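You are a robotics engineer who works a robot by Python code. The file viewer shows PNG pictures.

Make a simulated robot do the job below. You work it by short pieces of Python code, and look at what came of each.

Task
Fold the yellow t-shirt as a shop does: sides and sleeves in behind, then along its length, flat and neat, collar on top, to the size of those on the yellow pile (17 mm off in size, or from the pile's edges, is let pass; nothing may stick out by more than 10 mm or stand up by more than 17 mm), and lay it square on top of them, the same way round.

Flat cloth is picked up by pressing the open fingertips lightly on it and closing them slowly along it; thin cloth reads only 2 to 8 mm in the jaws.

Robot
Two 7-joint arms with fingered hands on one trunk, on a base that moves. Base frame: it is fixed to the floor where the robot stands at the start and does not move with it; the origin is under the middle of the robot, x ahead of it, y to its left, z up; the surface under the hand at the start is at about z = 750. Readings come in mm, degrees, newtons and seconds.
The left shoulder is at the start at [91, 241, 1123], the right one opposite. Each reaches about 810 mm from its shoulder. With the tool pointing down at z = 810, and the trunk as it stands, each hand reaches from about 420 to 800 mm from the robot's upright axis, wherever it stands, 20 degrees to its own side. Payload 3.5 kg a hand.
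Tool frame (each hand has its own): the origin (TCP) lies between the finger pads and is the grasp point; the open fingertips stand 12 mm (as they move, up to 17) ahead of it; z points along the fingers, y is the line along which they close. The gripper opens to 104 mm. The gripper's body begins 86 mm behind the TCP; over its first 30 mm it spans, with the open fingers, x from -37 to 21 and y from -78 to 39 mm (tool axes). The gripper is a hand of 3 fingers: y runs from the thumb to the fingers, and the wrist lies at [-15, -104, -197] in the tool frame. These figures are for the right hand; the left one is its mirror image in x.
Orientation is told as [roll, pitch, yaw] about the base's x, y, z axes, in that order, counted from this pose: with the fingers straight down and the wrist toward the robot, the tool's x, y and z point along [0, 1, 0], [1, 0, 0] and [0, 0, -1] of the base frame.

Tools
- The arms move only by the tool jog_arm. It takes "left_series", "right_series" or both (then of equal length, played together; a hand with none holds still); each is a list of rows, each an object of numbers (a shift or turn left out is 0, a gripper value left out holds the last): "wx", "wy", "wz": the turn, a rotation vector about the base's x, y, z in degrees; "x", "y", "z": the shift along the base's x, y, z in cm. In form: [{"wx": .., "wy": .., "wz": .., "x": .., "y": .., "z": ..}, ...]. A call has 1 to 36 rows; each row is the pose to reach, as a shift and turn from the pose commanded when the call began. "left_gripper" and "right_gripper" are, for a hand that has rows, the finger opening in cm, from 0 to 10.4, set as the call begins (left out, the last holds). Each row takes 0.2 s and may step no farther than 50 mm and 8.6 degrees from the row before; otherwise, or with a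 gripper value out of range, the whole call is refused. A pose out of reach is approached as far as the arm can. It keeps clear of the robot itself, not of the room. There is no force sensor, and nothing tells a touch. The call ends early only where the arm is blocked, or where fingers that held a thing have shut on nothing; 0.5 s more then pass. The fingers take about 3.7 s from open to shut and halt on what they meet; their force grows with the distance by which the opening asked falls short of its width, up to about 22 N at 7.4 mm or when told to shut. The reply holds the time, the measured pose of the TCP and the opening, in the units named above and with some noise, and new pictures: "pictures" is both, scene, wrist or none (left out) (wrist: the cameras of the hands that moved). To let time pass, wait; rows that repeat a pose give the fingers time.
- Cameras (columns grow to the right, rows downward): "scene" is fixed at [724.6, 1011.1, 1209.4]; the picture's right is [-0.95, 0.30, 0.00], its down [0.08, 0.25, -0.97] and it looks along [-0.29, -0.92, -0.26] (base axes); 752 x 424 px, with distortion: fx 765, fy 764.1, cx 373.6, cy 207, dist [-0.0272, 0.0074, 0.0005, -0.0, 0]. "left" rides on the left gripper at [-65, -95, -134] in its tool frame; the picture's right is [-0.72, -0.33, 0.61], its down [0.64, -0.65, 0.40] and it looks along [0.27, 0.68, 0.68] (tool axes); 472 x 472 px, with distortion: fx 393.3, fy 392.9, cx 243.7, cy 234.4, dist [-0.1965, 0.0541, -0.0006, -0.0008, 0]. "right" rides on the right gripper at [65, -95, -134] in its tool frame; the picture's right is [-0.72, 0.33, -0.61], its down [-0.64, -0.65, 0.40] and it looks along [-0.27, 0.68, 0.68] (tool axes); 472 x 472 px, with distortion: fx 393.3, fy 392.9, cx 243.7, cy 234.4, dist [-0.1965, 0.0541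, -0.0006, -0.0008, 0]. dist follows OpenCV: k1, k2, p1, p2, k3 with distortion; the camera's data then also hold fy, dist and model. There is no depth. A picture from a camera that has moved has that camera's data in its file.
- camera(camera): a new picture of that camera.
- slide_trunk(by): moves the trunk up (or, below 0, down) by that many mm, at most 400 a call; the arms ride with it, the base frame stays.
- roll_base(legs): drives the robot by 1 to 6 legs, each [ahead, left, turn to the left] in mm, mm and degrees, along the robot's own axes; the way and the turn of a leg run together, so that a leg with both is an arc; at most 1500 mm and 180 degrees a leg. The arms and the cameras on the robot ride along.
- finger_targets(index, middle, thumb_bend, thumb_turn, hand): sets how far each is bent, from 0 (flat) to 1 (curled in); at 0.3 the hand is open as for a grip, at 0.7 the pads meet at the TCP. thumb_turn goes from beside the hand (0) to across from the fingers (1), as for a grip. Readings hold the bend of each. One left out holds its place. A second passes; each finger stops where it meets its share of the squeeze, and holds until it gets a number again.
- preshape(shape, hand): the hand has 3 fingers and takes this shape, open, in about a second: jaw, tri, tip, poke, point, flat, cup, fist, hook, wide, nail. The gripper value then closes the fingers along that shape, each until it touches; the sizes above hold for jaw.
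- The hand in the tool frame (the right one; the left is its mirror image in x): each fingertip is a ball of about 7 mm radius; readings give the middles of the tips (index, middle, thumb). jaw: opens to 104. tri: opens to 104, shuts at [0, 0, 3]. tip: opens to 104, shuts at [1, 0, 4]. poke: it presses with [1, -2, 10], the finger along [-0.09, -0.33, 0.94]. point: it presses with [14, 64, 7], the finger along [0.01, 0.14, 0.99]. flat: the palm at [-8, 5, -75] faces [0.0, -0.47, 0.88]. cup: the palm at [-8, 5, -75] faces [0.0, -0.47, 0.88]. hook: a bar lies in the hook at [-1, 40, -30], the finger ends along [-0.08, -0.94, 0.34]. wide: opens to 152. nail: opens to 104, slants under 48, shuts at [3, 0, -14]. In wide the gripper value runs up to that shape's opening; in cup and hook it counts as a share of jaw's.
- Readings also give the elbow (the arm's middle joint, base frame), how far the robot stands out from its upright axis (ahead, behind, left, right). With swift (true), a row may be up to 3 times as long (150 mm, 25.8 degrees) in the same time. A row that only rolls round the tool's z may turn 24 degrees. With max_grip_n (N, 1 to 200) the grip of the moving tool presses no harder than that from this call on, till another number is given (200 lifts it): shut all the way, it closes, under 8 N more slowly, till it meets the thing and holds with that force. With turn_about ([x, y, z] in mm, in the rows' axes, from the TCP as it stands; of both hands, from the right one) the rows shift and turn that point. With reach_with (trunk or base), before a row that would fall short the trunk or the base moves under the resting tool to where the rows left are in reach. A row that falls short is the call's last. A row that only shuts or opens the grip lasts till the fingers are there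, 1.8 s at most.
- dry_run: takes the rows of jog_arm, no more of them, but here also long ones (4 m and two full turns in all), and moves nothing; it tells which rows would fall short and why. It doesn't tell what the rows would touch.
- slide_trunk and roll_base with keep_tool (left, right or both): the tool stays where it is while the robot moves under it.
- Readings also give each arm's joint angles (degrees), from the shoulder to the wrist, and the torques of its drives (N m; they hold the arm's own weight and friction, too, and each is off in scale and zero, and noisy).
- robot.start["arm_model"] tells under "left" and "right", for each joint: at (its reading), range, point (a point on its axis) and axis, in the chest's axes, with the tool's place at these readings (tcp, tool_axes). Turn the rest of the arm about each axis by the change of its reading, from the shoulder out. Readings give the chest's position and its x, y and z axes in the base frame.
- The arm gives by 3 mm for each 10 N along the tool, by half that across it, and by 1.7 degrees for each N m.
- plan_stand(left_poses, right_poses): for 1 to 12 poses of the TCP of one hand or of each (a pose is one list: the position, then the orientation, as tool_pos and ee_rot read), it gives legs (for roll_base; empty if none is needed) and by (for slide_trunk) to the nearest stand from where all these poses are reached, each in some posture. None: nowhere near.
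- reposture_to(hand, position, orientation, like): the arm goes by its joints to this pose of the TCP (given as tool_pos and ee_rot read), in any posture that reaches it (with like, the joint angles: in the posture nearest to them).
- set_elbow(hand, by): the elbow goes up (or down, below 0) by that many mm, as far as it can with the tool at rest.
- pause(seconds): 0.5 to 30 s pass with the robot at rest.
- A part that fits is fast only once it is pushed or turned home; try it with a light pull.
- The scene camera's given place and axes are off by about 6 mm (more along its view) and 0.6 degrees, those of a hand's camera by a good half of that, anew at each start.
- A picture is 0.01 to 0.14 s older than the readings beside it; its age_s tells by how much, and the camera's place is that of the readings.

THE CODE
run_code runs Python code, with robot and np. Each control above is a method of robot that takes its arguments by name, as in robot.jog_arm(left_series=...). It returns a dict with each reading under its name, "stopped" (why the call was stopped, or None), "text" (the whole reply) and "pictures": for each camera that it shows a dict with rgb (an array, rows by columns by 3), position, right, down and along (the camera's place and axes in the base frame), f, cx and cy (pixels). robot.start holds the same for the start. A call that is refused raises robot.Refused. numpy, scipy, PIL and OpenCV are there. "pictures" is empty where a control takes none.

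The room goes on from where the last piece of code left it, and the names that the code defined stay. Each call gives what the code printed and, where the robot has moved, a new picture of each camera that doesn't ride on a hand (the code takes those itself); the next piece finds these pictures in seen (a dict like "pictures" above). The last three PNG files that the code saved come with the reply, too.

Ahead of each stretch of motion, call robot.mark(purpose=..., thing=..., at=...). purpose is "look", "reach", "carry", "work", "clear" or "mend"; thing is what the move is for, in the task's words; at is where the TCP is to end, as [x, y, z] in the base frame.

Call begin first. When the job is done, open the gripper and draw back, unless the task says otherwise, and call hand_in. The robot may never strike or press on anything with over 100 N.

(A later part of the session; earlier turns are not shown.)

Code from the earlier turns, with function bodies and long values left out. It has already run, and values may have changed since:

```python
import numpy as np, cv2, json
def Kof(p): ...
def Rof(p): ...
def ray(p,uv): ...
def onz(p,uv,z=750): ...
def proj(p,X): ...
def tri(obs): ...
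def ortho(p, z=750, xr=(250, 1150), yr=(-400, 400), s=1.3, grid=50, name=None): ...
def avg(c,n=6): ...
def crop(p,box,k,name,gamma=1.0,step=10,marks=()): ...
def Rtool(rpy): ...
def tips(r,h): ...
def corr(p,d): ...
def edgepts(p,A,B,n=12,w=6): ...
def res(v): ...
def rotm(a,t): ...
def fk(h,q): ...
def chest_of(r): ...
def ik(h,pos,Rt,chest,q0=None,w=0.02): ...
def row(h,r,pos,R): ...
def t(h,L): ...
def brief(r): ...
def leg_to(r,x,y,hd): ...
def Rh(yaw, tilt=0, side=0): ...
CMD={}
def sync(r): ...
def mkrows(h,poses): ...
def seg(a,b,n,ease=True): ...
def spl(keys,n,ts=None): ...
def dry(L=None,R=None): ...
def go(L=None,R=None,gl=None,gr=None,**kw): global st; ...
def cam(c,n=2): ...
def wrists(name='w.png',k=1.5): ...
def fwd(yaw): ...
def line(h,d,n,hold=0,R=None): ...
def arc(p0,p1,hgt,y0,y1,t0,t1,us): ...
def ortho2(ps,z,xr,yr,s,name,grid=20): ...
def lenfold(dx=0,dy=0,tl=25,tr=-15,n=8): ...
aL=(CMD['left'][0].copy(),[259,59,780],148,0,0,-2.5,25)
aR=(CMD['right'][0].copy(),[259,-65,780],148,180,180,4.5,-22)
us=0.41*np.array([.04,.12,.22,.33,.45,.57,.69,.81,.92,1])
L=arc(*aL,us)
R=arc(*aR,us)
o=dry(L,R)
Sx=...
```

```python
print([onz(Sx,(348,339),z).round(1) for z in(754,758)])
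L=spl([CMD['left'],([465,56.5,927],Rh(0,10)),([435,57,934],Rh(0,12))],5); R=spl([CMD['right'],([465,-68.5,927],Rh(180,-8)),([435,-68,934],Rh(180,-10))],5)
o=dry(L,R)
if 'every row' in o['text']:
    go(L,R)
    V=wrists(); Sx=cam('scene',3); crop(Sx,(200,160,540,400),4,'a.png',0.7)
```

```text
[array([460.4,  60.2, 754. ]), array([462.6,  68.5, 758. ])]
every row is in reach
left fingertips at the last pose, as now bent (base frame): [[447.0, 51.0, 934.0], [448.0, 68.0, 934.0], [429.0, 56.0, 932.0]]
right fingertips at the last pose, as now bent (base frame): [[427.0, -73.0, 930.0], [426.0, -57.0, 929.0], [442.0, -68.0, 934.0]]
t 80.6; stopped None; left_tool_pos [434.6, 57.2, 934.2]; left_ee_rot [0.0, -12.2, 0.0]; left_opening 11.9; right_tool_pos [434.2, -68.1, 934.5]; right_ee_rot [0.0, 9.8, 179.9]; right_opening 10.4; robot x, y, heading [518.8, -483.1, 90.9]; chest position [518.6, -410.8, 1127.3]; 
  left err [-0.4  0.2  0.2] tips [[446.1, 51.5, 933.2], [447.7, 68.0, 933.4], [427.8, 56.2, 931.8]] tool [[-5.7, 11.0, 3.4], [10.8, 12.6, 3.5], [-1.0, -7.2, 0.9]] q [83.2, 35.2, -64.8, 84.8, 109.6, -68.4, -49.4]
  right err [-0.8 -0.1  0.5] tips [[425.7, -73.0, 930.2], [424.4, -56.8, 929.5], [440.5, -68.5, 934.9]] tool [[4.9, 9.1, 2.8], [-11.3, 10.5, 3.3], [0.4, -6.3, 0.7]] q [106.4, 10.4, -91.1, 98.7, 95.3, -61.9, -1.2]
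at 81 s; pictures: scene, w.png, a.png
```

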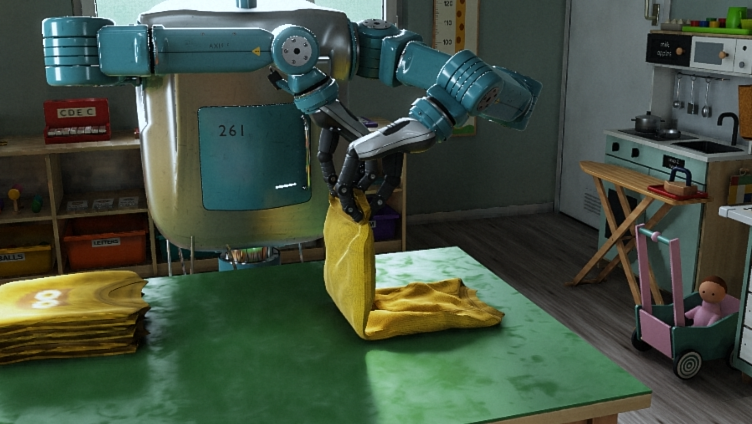

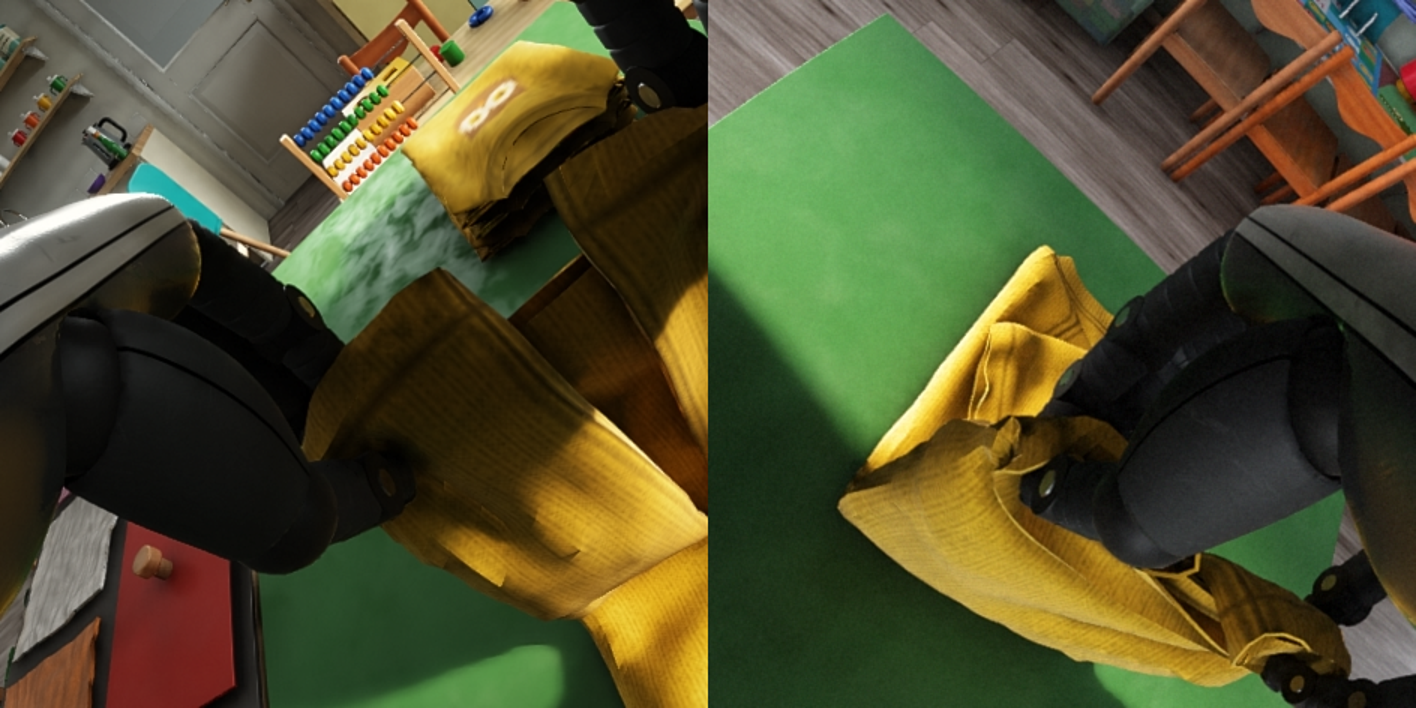

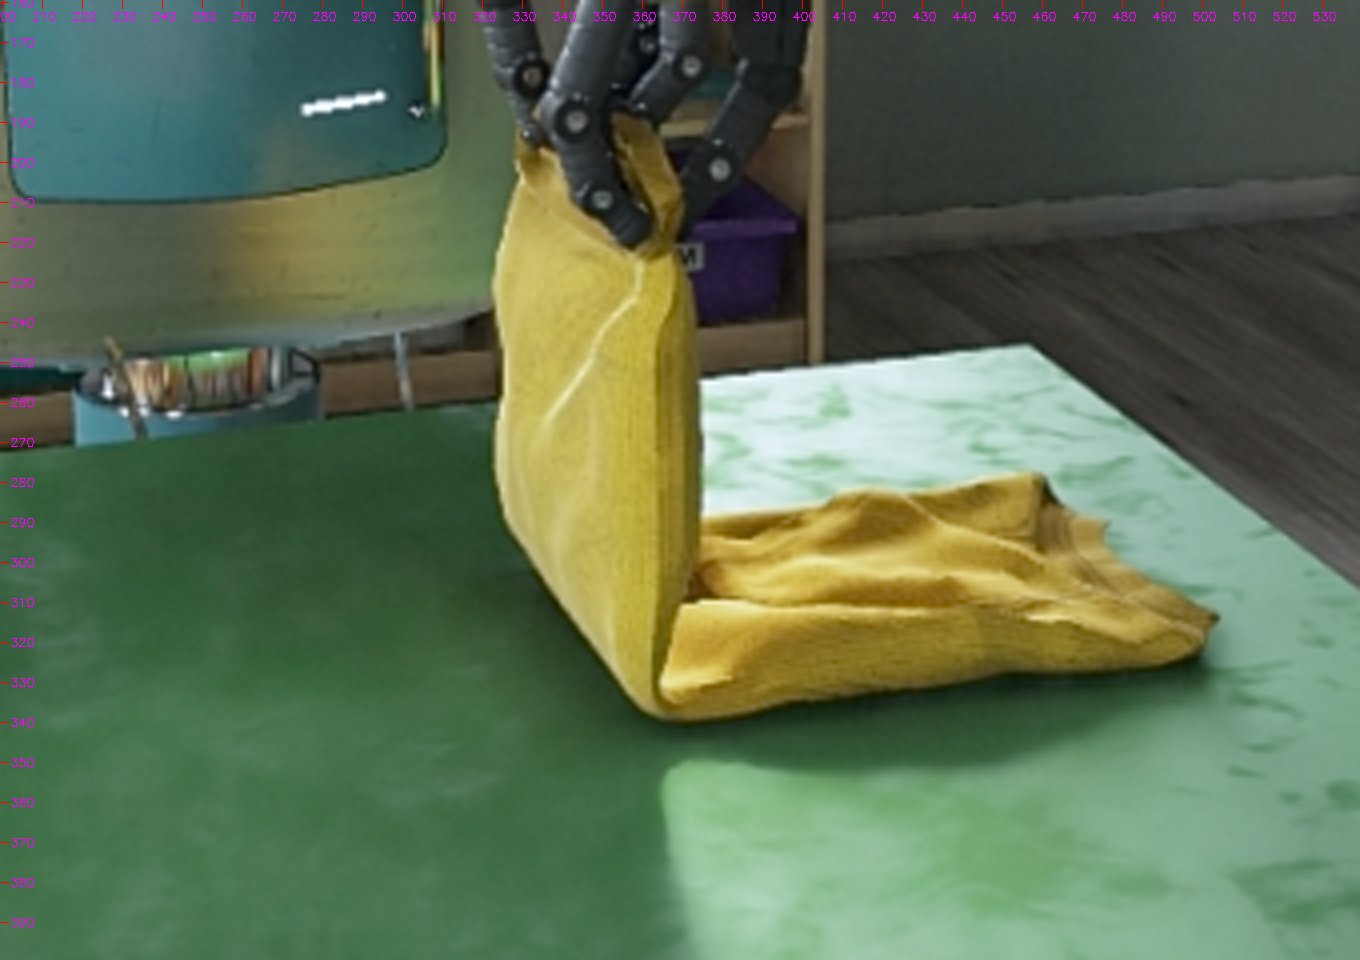

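```python
print([onz(Sx,(364,337),z).round(1) for z in(756,760)])
st=robot.roll_base(legs=[[-10,95,0]],keep_tool='both'); brief(st); sync(st)
def circ(h,yend,t0,t1,yaw,phis,r0,r1,c=(437,759)):
    out=[]; p0=CMD[h][0]
    for ph in phis:
        u=ph/phis[-1]; r=r0+(r1-r0)*u
        out.append((np.array([c[0]-r*np.sin(np.radians(ph)),p0[1]+(yend-p0[1])*u,c[1]+r*np.cos(np.radians(ph))]),Rh(yaw,t0+(t1-t0)*u)))
    return out
phis=[4,11,20,30,40,50,59,67,73,76]
L=circ('left',59,12,30,0,phis,175,171); R=circ('right',-65,-10,-28,180,phis,175,171)
print(L[-1][0])
o=dry(L,R)
if 'every row' in o['text']:
    go(L,R)
    V=wrists(); Sx=cam('scene',3); crop(Sx,(300,220,560,380),5,'a.png',0.7)
    ortho2([V['left'],V['right'],Sx],762,(170,480),(-120,130),2,'b.png')
```

```text
[array([438.4,  64.8, 756. ]), array([440.9,  73.1, 760. ])]
t 83.5; stopped None; left_tool_pos [435.6, 56.4, 934.6]; left_ee_rot [0.0, -12.1, 0.0]; left_opening 11.9; right_tool_pos [435.6, -68.5, 934.3]; right_ee_rot [0.2, 10.1, 180.0]; right_opening 10.4; robot x, y, heading [428.3, -493.2, 90.8]; chest position [424.3, -422.4, 1127.2]; 
[271.07943081  59.         800.36864415]
every row is in reach
left fingertips at the last pose, as now bent (base frame): [[282.0, 54.0, 803.0], [283.0, 71.0, 803.0], [265.0, 59.0, 796.0]]
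right fingertips at the last pose, as now bent (base frame): [[264.0, -70.0, 793.0], [263.0, -54.0, 793.0], [278.0, -65.0, 803.0]]
t 86.5; stopped None; left_tool_pos [271.0, 60.0, 800.5]; left_ee_rot [-0.1, -29.7, 0.2]; left_opening 11.6; right_tool_pos [270.8, -65.1, 800.9]; right_ee_rot [0.0, 28.1, 179.8]; right_opening 10.1; robot x, y, heading [428.1, -493.3, 90.8]; chest position [423.9, -422.2, 1127.1]; 
  left err [-0.1  1.   0.1] tips [[282.3, 54.3, 803.0], [283.7, 70.8, 803.7], [265.2, 59.0, 796.2]] tool [[-5.7, 11.0, 3.4], [10.8, 12.6, 3.5], [-1.0, -7.2, 0.9]] q [61.2, 34.1, -52.2, 59.8, 123.7, -72.8, -89.6]
  right err [-0.3 -0.1  0.5] tips [[264.1, -70.0, 794.1], [263.1, -53.8, 793.0], [276.7, -65.5, 803.2]] tool [[4.9, 9.1, 2.8], [-11.3, 10.5, 3.3], [0.4, -6.3, 0.7]] q [87.6, -19.0, -92.5, 57.7, 79.6, -76.0, -11.8]
at 88 s; pictures: scene, w.png, a.png, b.png
```

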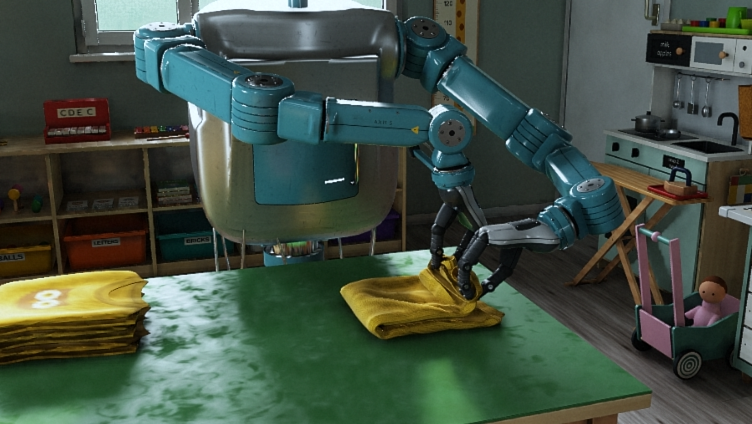

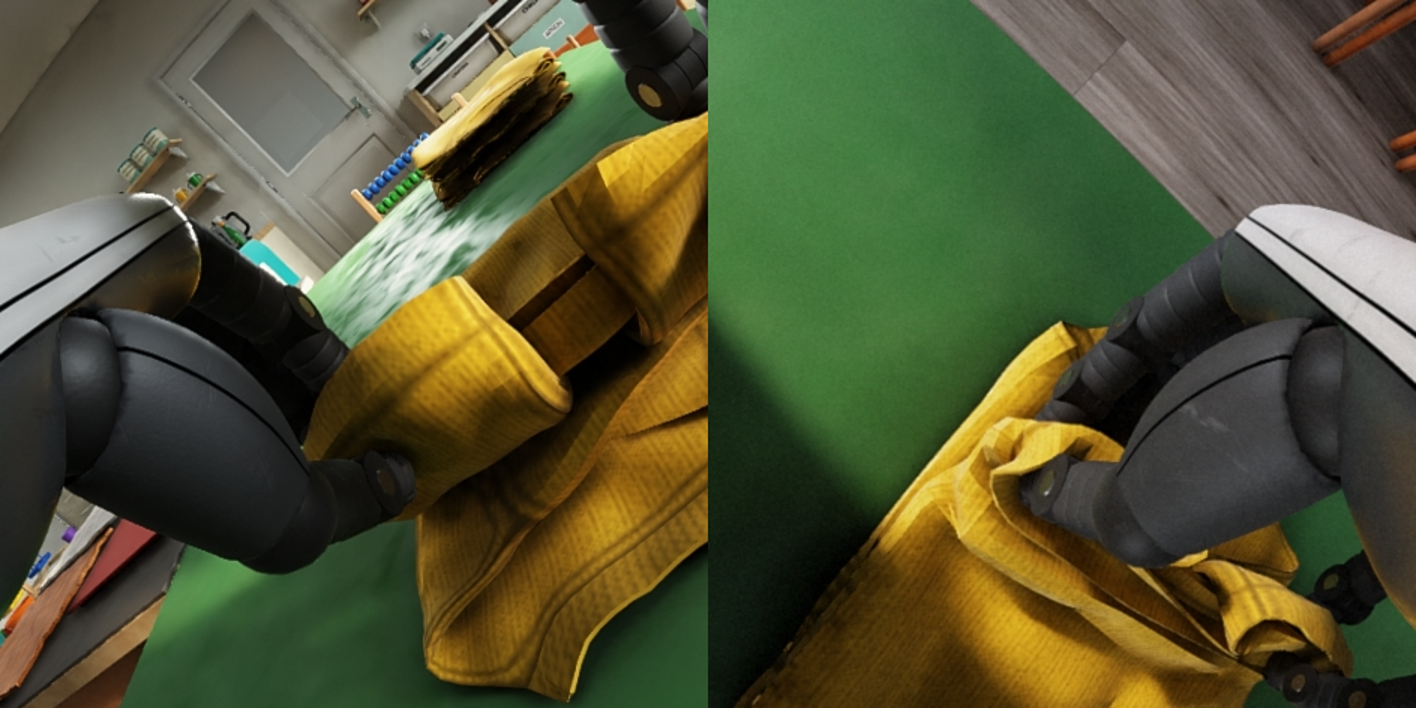

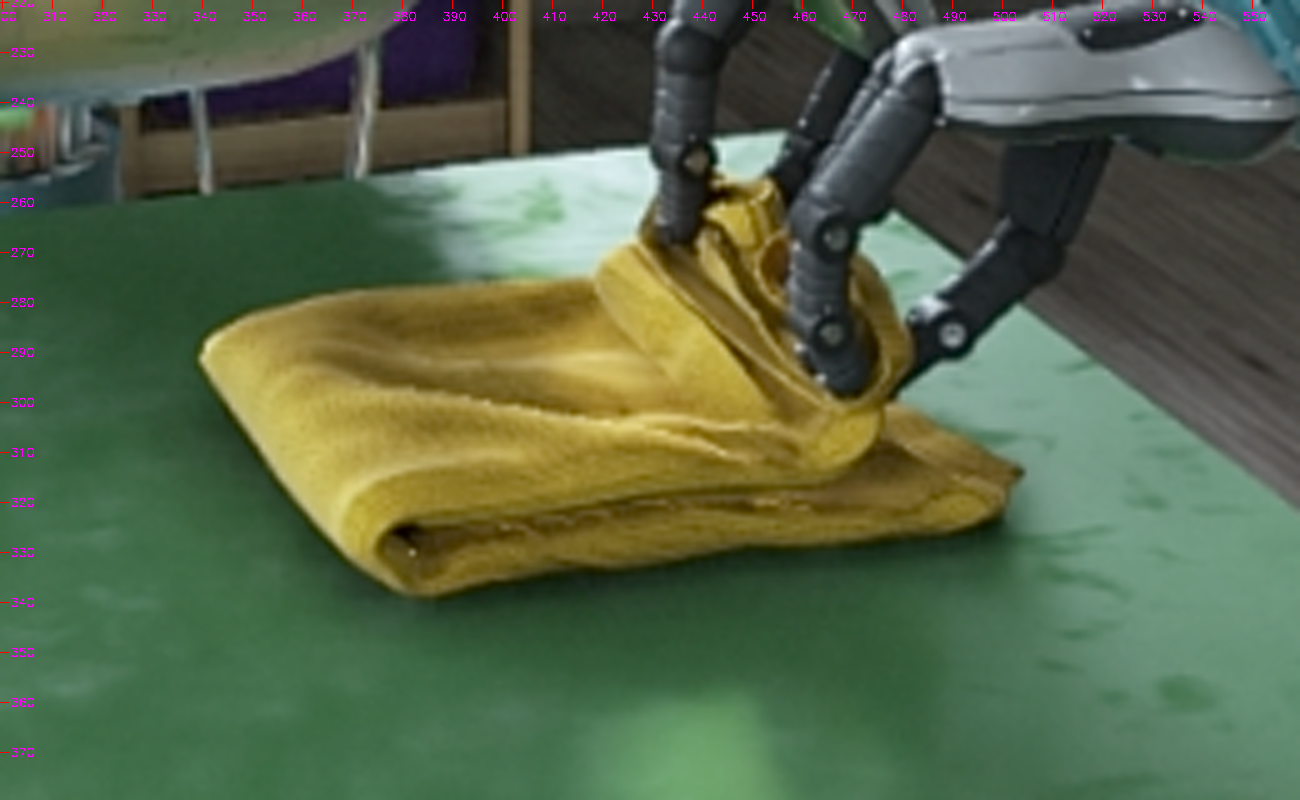

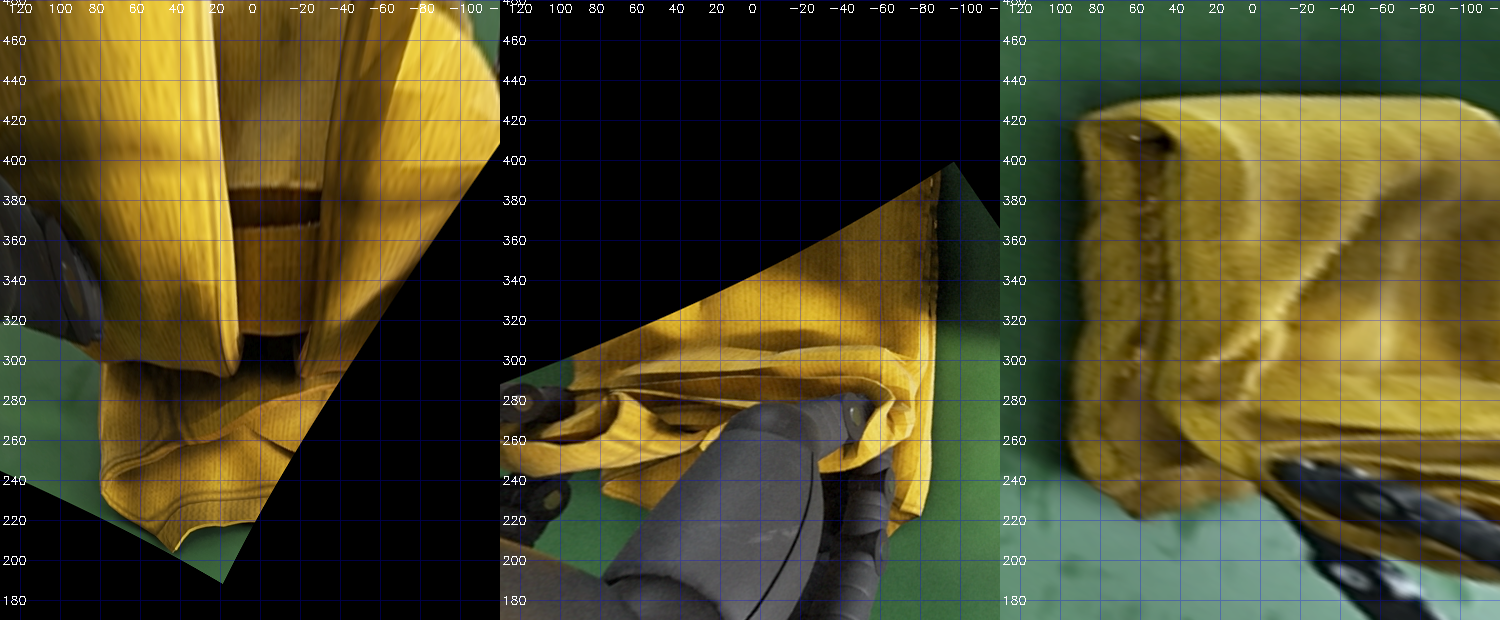

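```python
L=seg(CMD['left'],([265,58,783],Rh(0,26)),3); R=seg(CMD['right'],([265,-64,783],Rh(180,-24)),3)
L2=seg(L[-1],([250,58,783],Rh(0,3)),5,False); R2=seg(R[-1],([248,-64,783],Rh(180,-1)),5,False)
o=dry(L+L2+[([215,58,783],Rh(0,-3))],R+R2+[([215,-64,783],Rh(180,5))])
if 'every row' in o['text']:
    go(L,R)
    robot.mark(purpose='clear',thing='yellow t-shirt (hem)',at=[250,58,783])
    go(L2,R2,gl=42,gr=42)
    V=wrists(); Sx=cam('scene',3); crop(Sx,(300,220,560,380),5,'a.png',0.7)
```

```text
every row is in reach
left fingertips at the last pose, as now bent (base frame): [[226.0, 53.0, 779.0], [227.0, 70.0, 779.0], [208.0, 58.0, 782.0]]
right fingertips at the last pose, as now bent (base frame): [[206.0, -69.0, 781.0], [205.0, -53.0, 781.0], [222.0, -64.0, 781.0]]
t 90.9; stopped None; left_tool_pos [265.0, 58.5, 782.6]; left_ee_rot [0.0, -26.2, 0.0]; left_opening 11.6; right_tool_pos [264.4, -64.2, 783.5]; right_ee_rot [0.0, 24.0, 179.8]; right_opening 10.1; robot x, y, heading [428.1, -493.3, 90.8]; chest position [423.9, -422.5, 1127.7]; 
  left err [ 0.   0.5 -0.4] tips [[276.4, 52.8, 784.4], [277.9, 69.3, 785.0], [258.9, 57.5, 778.6]] tool [[-5.7, 11.0, 3.4], [10.8, 12.6, 3.5], [-1.0, -7.2, 0.9]] q [62.1, 34.5, -55.8, 59.2, 122.9, -71.2, -90.4]
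  right err [-0.6 -0.2  0.5] tips [[257.2, -69.1, 777.2], [256.2, -52.9, 776.2], [270.4, -64.6, 785.4]] tool [[4.9, 9.1, 2.8], [-11.3, 10.5, 3.3], [0.4, -6.3, 0.7]] q [84.9, -17.2, -92.6, 58.9, 77.9, -71.2, -12.4]
t 92.4; stopped None; left_tool_pos [249.9, 58.6, 783.2]; left_ee_rot [-0.2, -2.9, 0.1]; left_opening 41.5; right_tool_pos [247.4, -64.1, 783.2]; right_ee_rot [-0.2, 1.1, 179.7]; right_opening 41.5; robot x, y, heading [428.1, -493.3, 90.8]; chest position [423.7, -422.4, 1127.6]; 
  left err [-0.1  0.6  0.2] tips [[278.0, 52.3, 780.8], [278.3, 69.0, 781.1], [221.3, 58.6, 779.0]] tool [[-6.3, 27.9, 3.8], [10.4, 28.3, 3.5], [0.1, -28.8, 2.7]] q [71.5, 36.7, -66.8, 71.3, 103.2, -68.5, -68.5]
  right err [-0.6 -0.1  0.2] tips [[220.0, -69.6, 778.6], [218.6, -53.1, 778.6], [276.7, -64.4, 780.3]] tool [[5.7, 27.5, 4.1], [-10.8, 28.9, 4.1], [0.2, -29.2, 3.5]] q [77.5, -2.9, -87.2, 76.2, 73.1, -52.9, -12.7]
at 93 s; pictures: scene, w.png, a.png
```

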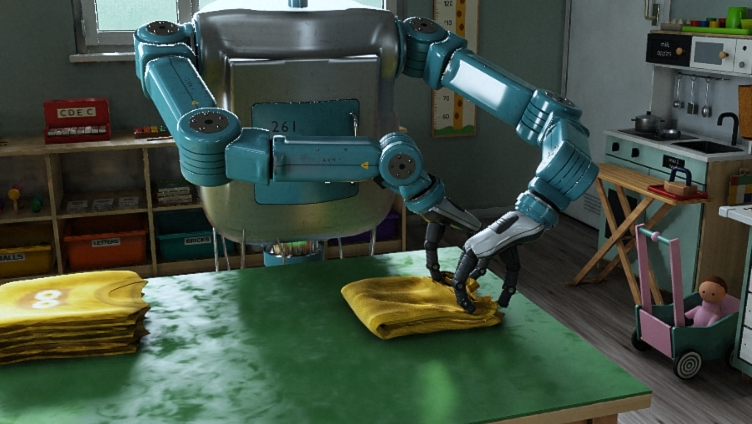

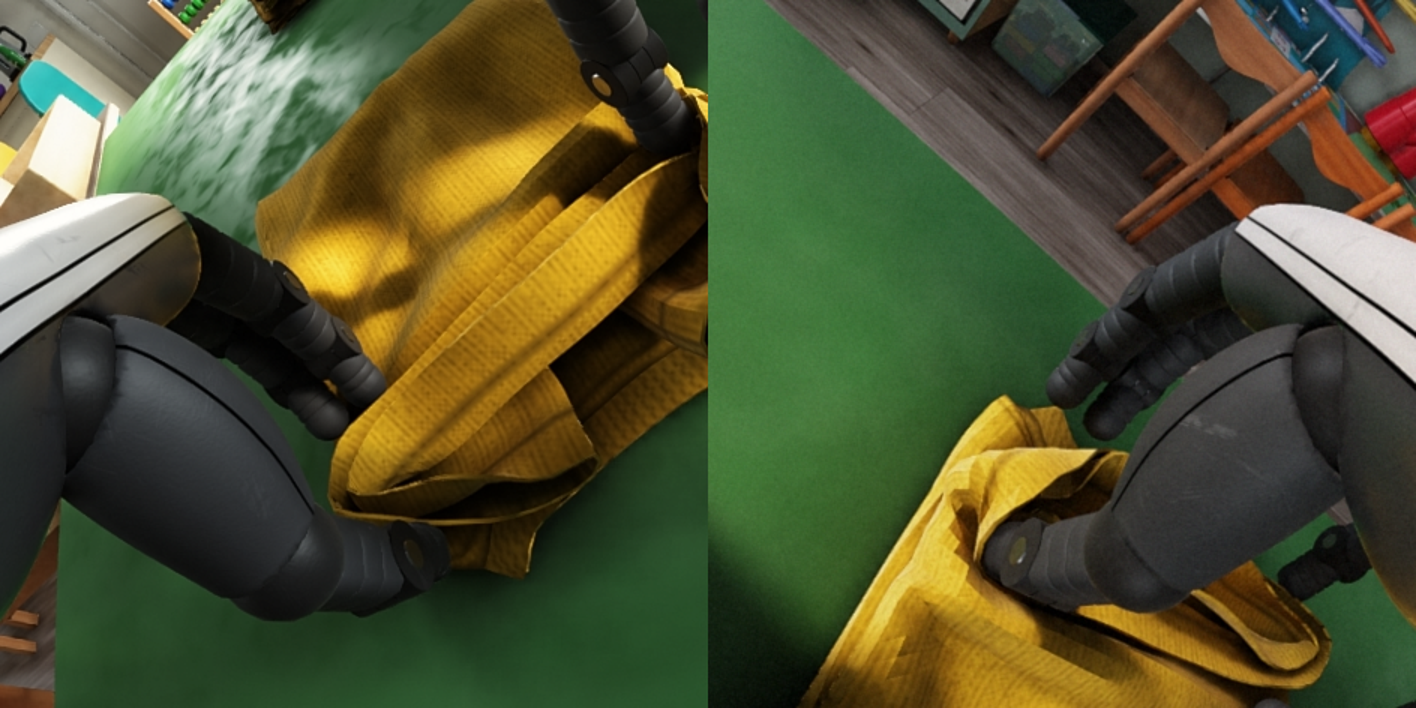

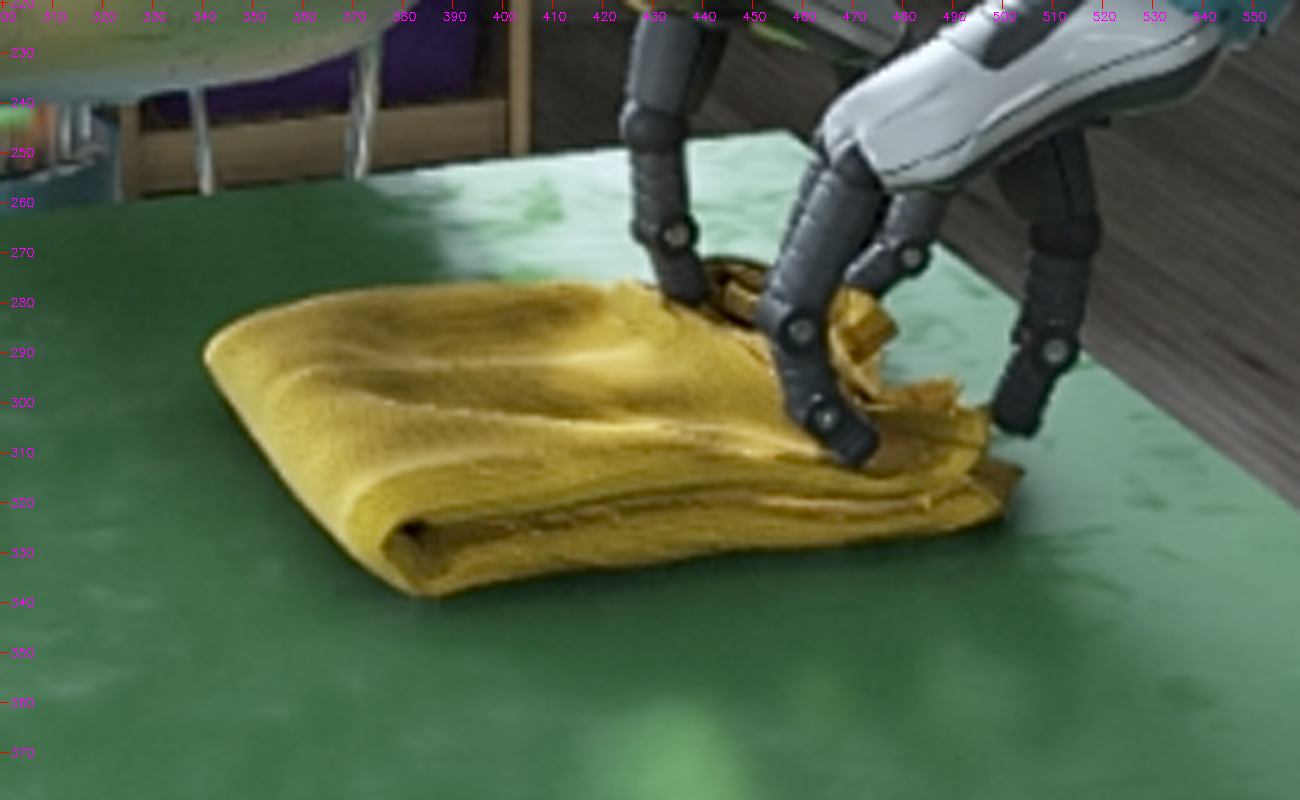

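```python
robot.mark(purpose='work',thing='yellow t-shirt (smooth the hem)',at=[212,56,776])
L=spl([CMD['left'],([228,56,781],Rh(0,-2)),([212,55,775],Rh(0,-3))],6); R=spl([CMD['right'],([228,-64,781],Rh(180,3)),([210,-63,775],Rh(180,5))],6)
L2=seg(L[-1],([215,50,840],Rh(5,-3)),5); R2=seg(R[-1],([235,-75,840],Rh(175,5)),5)
o=dry(L+L2,R+R2)
if 'every row' in o['text']:
    go(L+L2,R+R2)
    V=wrists(); Sx=cam('scene',4); crop(Sx,(300,220,560,380),5,'a.png',0.7)
    ortho2([V['left'],V['right']],775,(170,480),(-120,130),2.4,'b.png')
```

```text
every row is in reach
left fingertips at the last pose, as now bent (base frame): [[243.0, 47.0, 834.0], [242.0, 64.0, 834.0], [186.0, 48.0, 838.0]]
right fingertips at the last pose, as now bent (base frame): [[206.0, -78.0, 838.0], [208.0, -61.0, 838.0], [263.0, -77.0, 834.0]]
t 95.4; stopped None; left_tool_pos [215.5, 50.8, 839.6]; left_ee_rot [0.0, 2.9, 5.1]; left_opening 41.5; right_tool_pos [234.9, -74.4, 840.1]; right_ee_rot [-0.1, -5.2, 174.8]; right_opening 41.5; robot x, y, heading [428.1, -493.3, 90.8]; chest position [423.8, -422.0, 1126.8]; 
  left err [ 0.5  0.8 -0.4] tips [[243.6, 47.0, 834.4], [242.6, 63.7, 834.7], [186.7, 48.3, 838.4]] tool [[-6.3, 27.9, 3.8], [10.4, 28.3, 3.5], [0.1, -28.8, 2.7]] q [77.8, 44.4, -68.0, 82.5, 100.1, -71.7, -55.0]
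  right err [-0.1  0.6  0.1] tips [[206.7, -77.6, 838.5], [206.8, -61.0, 838.7], [263.5, -77.2, 834.0]] tool [[5.7, 27.5, 4.1], [-10.8, 28.9, 4.1], [0.2, -29.2, 3.5]] q [80.2, 0.3, -84.1, 87.4, 67.4, -52.3, 1.3]
at 96 s; pictures: scene, w.png, a.png, b.png
```

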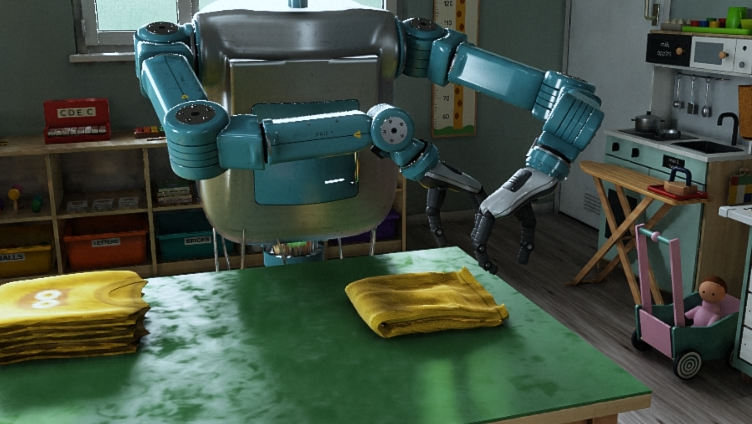

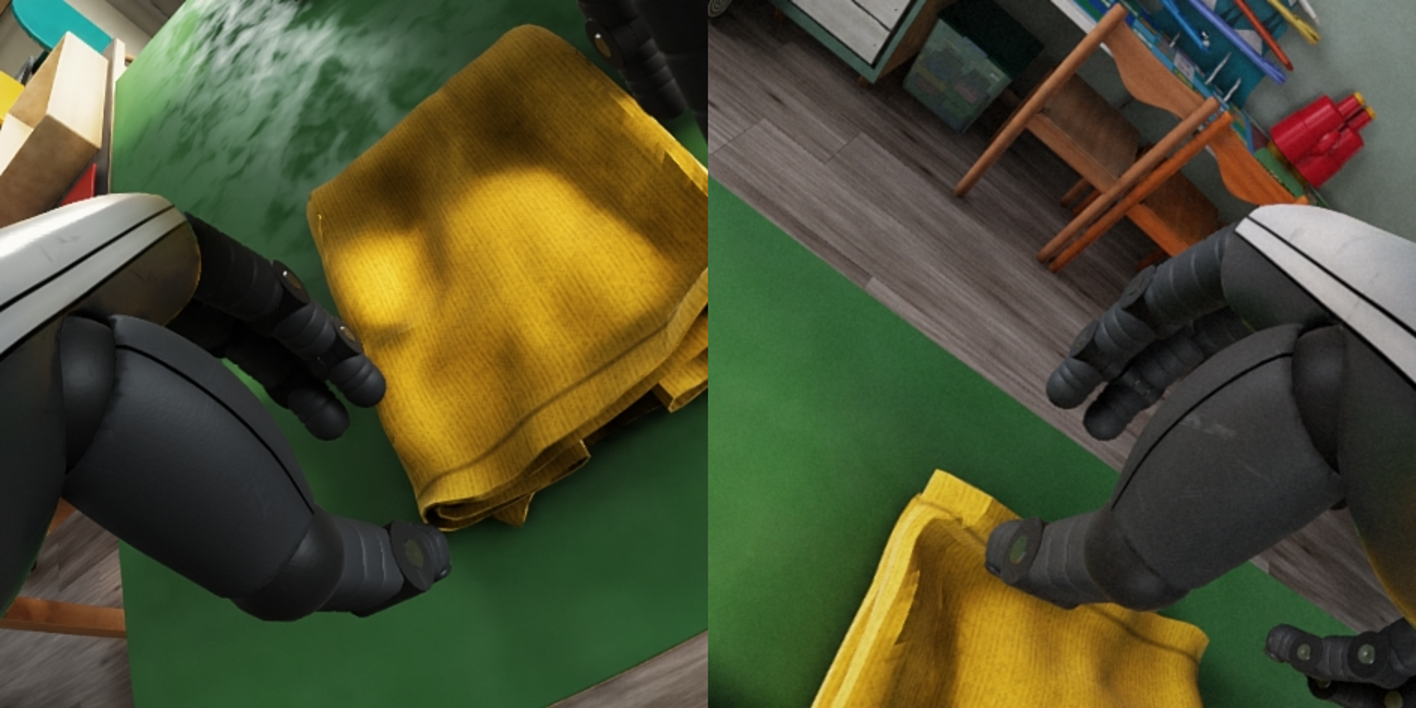

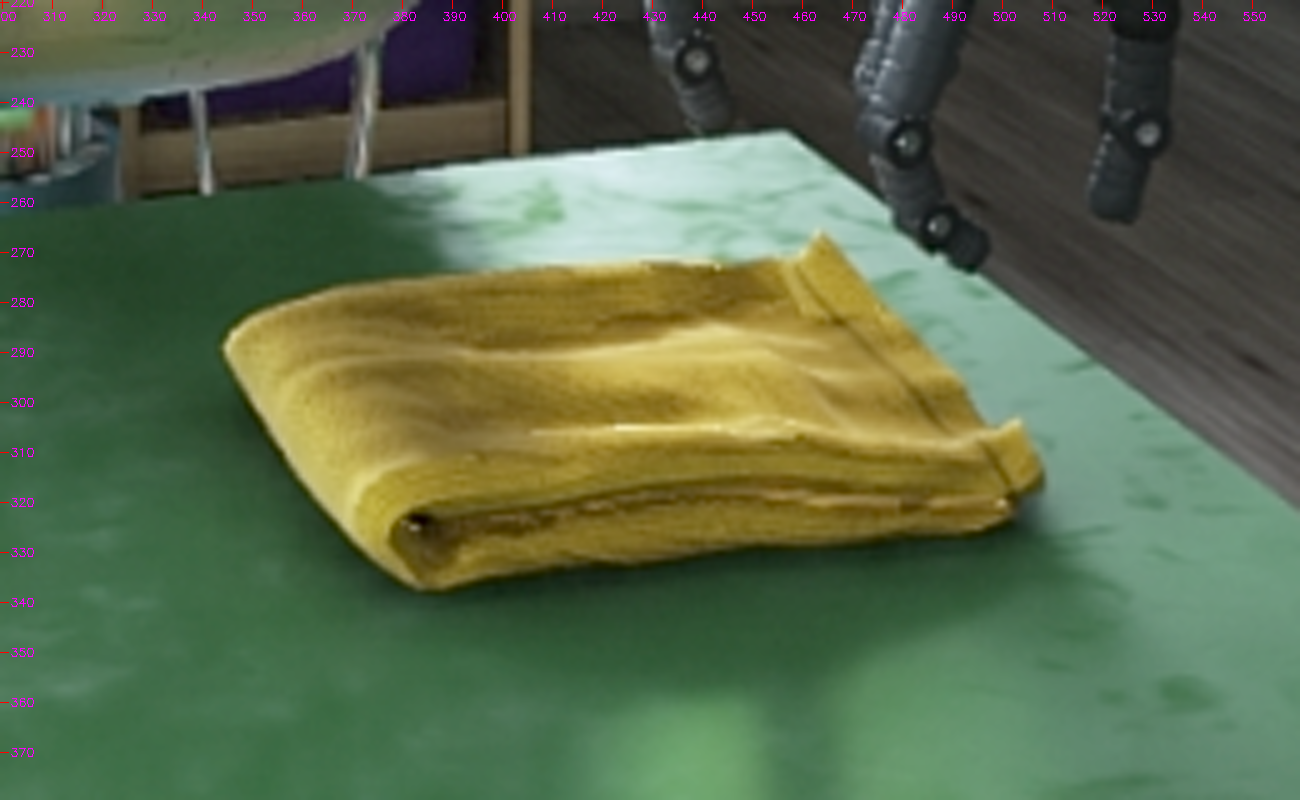

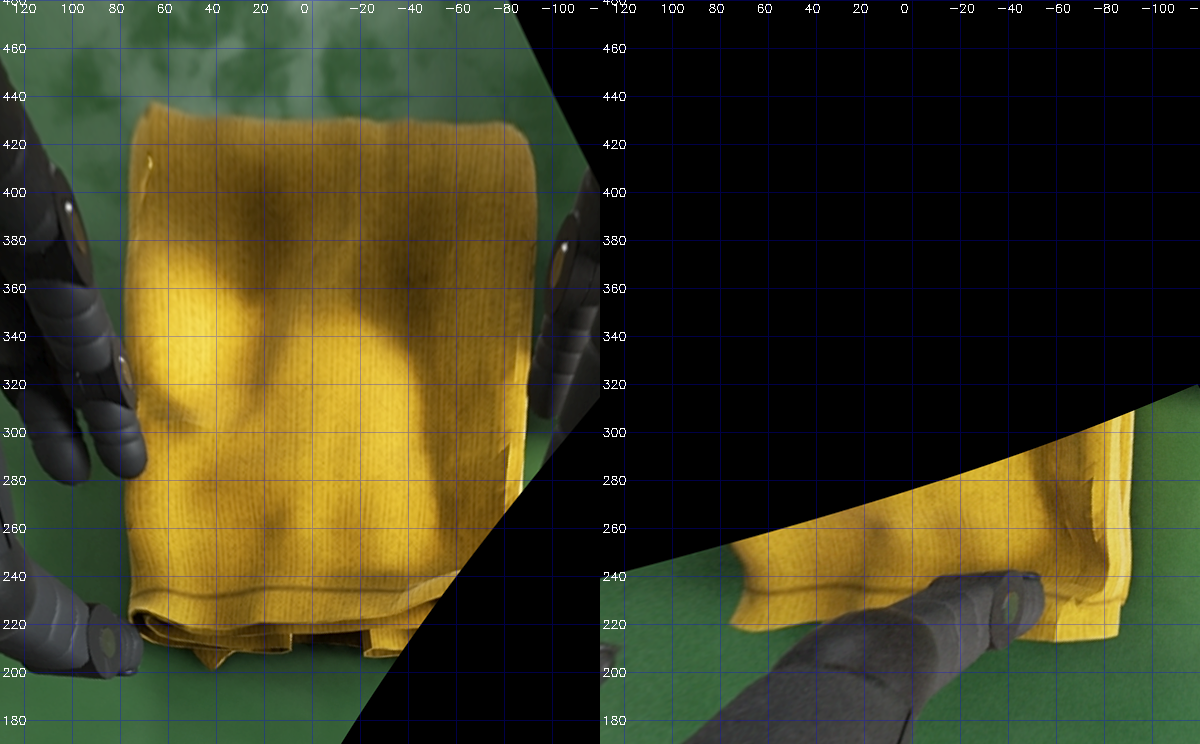

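```python
Sb=Sx
robot.mark(purpose='work',thing='yellow t-shirt (ease the hem back behind the shoulders)',at=[244,58,783])
RL,RR=Rh(0,13),Rh(180,-13)
L=spl([CMD['left'],([222,57,805],RL),([224,58,783.5],RL)],6); R=spl([CMD['right'],([224,-72,805],RR),([222,-72,785],RR)],6)
L+=seg(L[-1],([244,58,783.5],RL),5,False); R+=seg(R[-1],([242,-72,785],RR),5,False)
o=dry(L,R)
if 'every row' in o['text']:
    go(L,R)
    V=wrists(); Sx=cam('scene',4); crop(Sx,(300,220,560,380),5,'a.png',0.7)
    ortho2([V['left'],V['right']],770,(170,480),(-120,130),2.4,'b.png')
```

```text
every row is in reach
left fingertips at the last pose, as now bent (base frame): [[272.0, 53.0, 786.0], [272.0, 70.0, 786.0], [216.0, 59.0, 774.0]]
right fingertips at the last pose, as now bent (base frame): [[215.0, -78.0, 775.0], [215.0, -61.0, 775.0], [271.0, -72.0, 789.0]]
t 98.4; stopped None; left_tool_pos [243.8, 58.8, 783.0]; left_ee_rot [-0.1, -13.0, 0.1]; left_opening 41.5; right_tool_pos [241.8, -71.9, 784.7]; right_ee_rot [0.2, 13.1, 179.9]; right_opening 41.5; robot x, y, heading [428.1, -493.3, 90.8]; chest position [423.8, -422.4, 1127.4]; 
  left err [-0.2  0.8 -0.5] tips [[271.8, 52.5, 785.6], [272.1, 69.2, 785.9], [216.3, 58.8, 773.9]] tool [[-6.3, 27.9, 3.8], [10.4, 28.3, 3.5], [0.1, -28.8, 2.7]] q [66.7, 37.6, -60.8, 66.5, 112.1, -69.6, -79.3]
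  right err [-0.2  0.1 -0.3] tips [[215.9, -77.6, 774.5], [214.6, -61.1, 774.1], [271.0, -72.2, 787.9]] tool [[5.7, 27.5, 4.1], [-10.8, 28.9, 4.1], [0.2, -29.2, 3.5]] q [82.2, -12.4, -90.2, 66.7, 75.5, -62.7, -10.5]
at 98 s; pictures: scene, w.png, a.png, b.png
```

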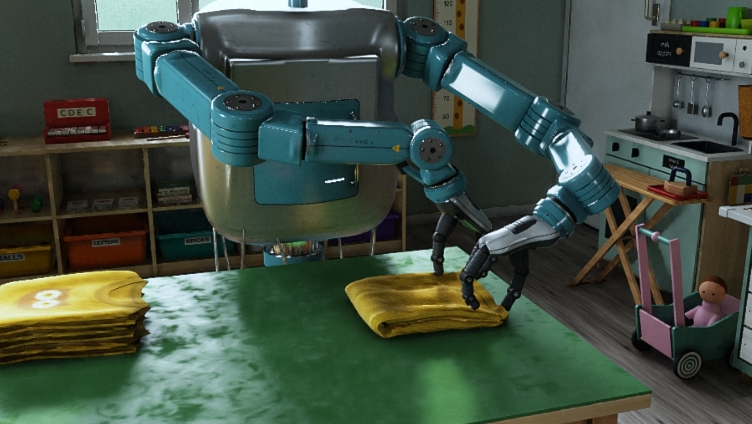

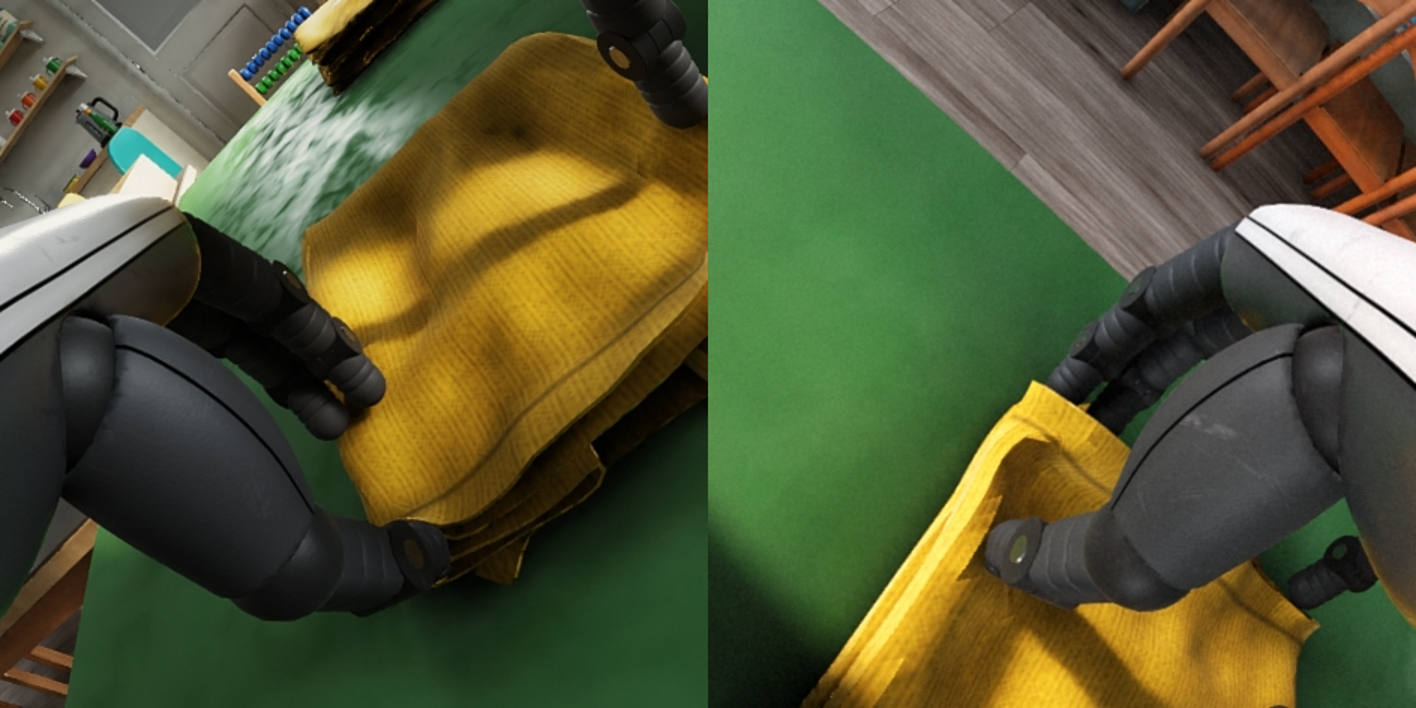

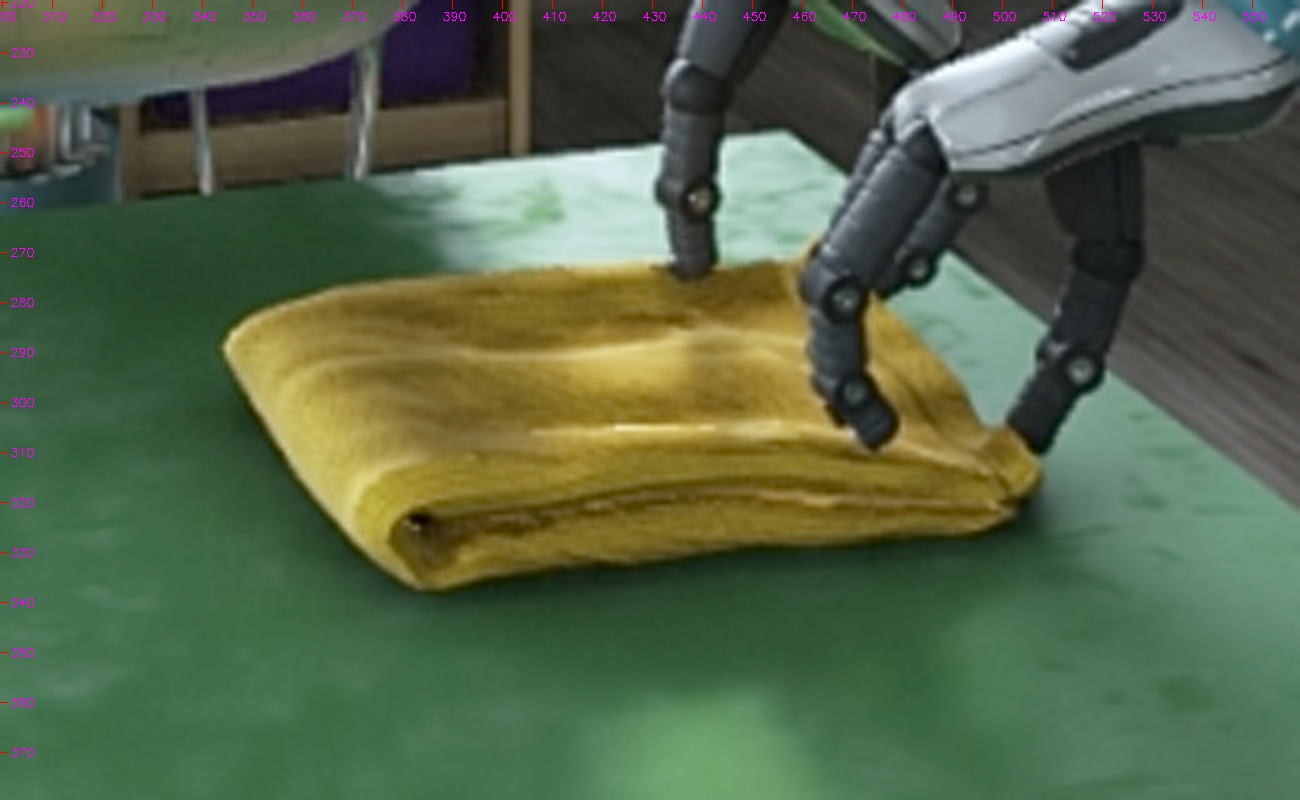

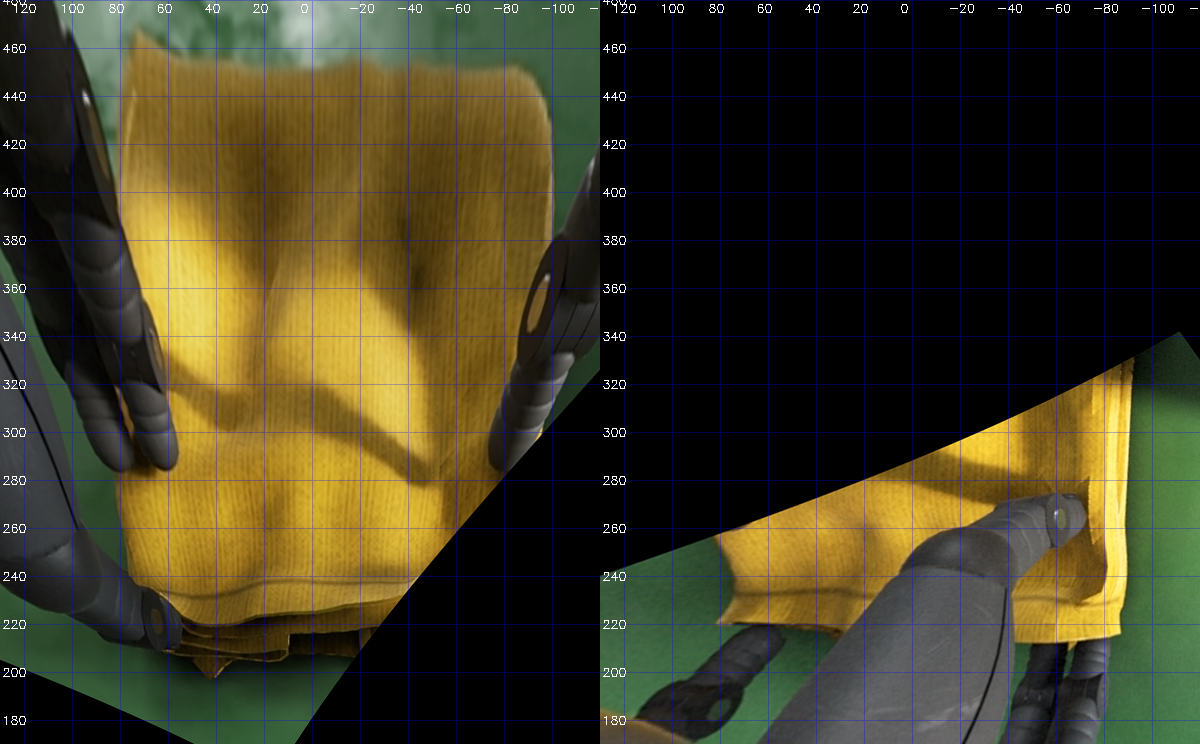

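```python
go(line('left',[13,0,-2],5),line('right',[13,0,-2],5))
V=wrists(); Sx=cam('scene',4); crop(Sx,(300,220,560,380),5,'a.png',0.7)
ortho2([V['left'],V['right']],770,(170,480),(-120,130),2.4,'b.png')
```

```text
t 99.7; stopped None; left_tool_pos [257.2, 59.1, 781.8]; left_ee_rot [-0.1, -13.1, 0.1]; left_opening 41.5; right_tool_pos [254.4, -71.8, 782.8]; right_ee_rot [0.2, 13.1, 179.9]; right_opening 41.5; robot x, y, heading [428.1, -493.3, 90.8]; chest position [424.0, -422.2, 1127.2]; 
  left err [0.2 1.1 0.3] tips [[285.2, 52.8, 784.4], [285.5, 69.5, 784.8], [229.8, 59.1, 772.6]] tool [[-6.3, 27.9, 3.8], [10.4, 28.3, 3.5], [0.1, -28.8, 2.7]] q [67.6, 36.8, -63.0, 67.1, 112.6, -67.6, -78.2]
  right err [-0.6  0.2 -0.2] tips [[228.5, -77.5, 772.6], [227.2, -61.0, 772.2], [283.6, -72.1, 786.0]] tool [[5.7, 27.5, 4.1], [-10.8, 28.9, 4.1], [0.2, -29.2, 3.5]] q [82.0, -9.7, -90.4, 70.2, 75.0, -62.7, -9.7]
at 100 s; pictures: scene, w.png, a.png, b.png
```

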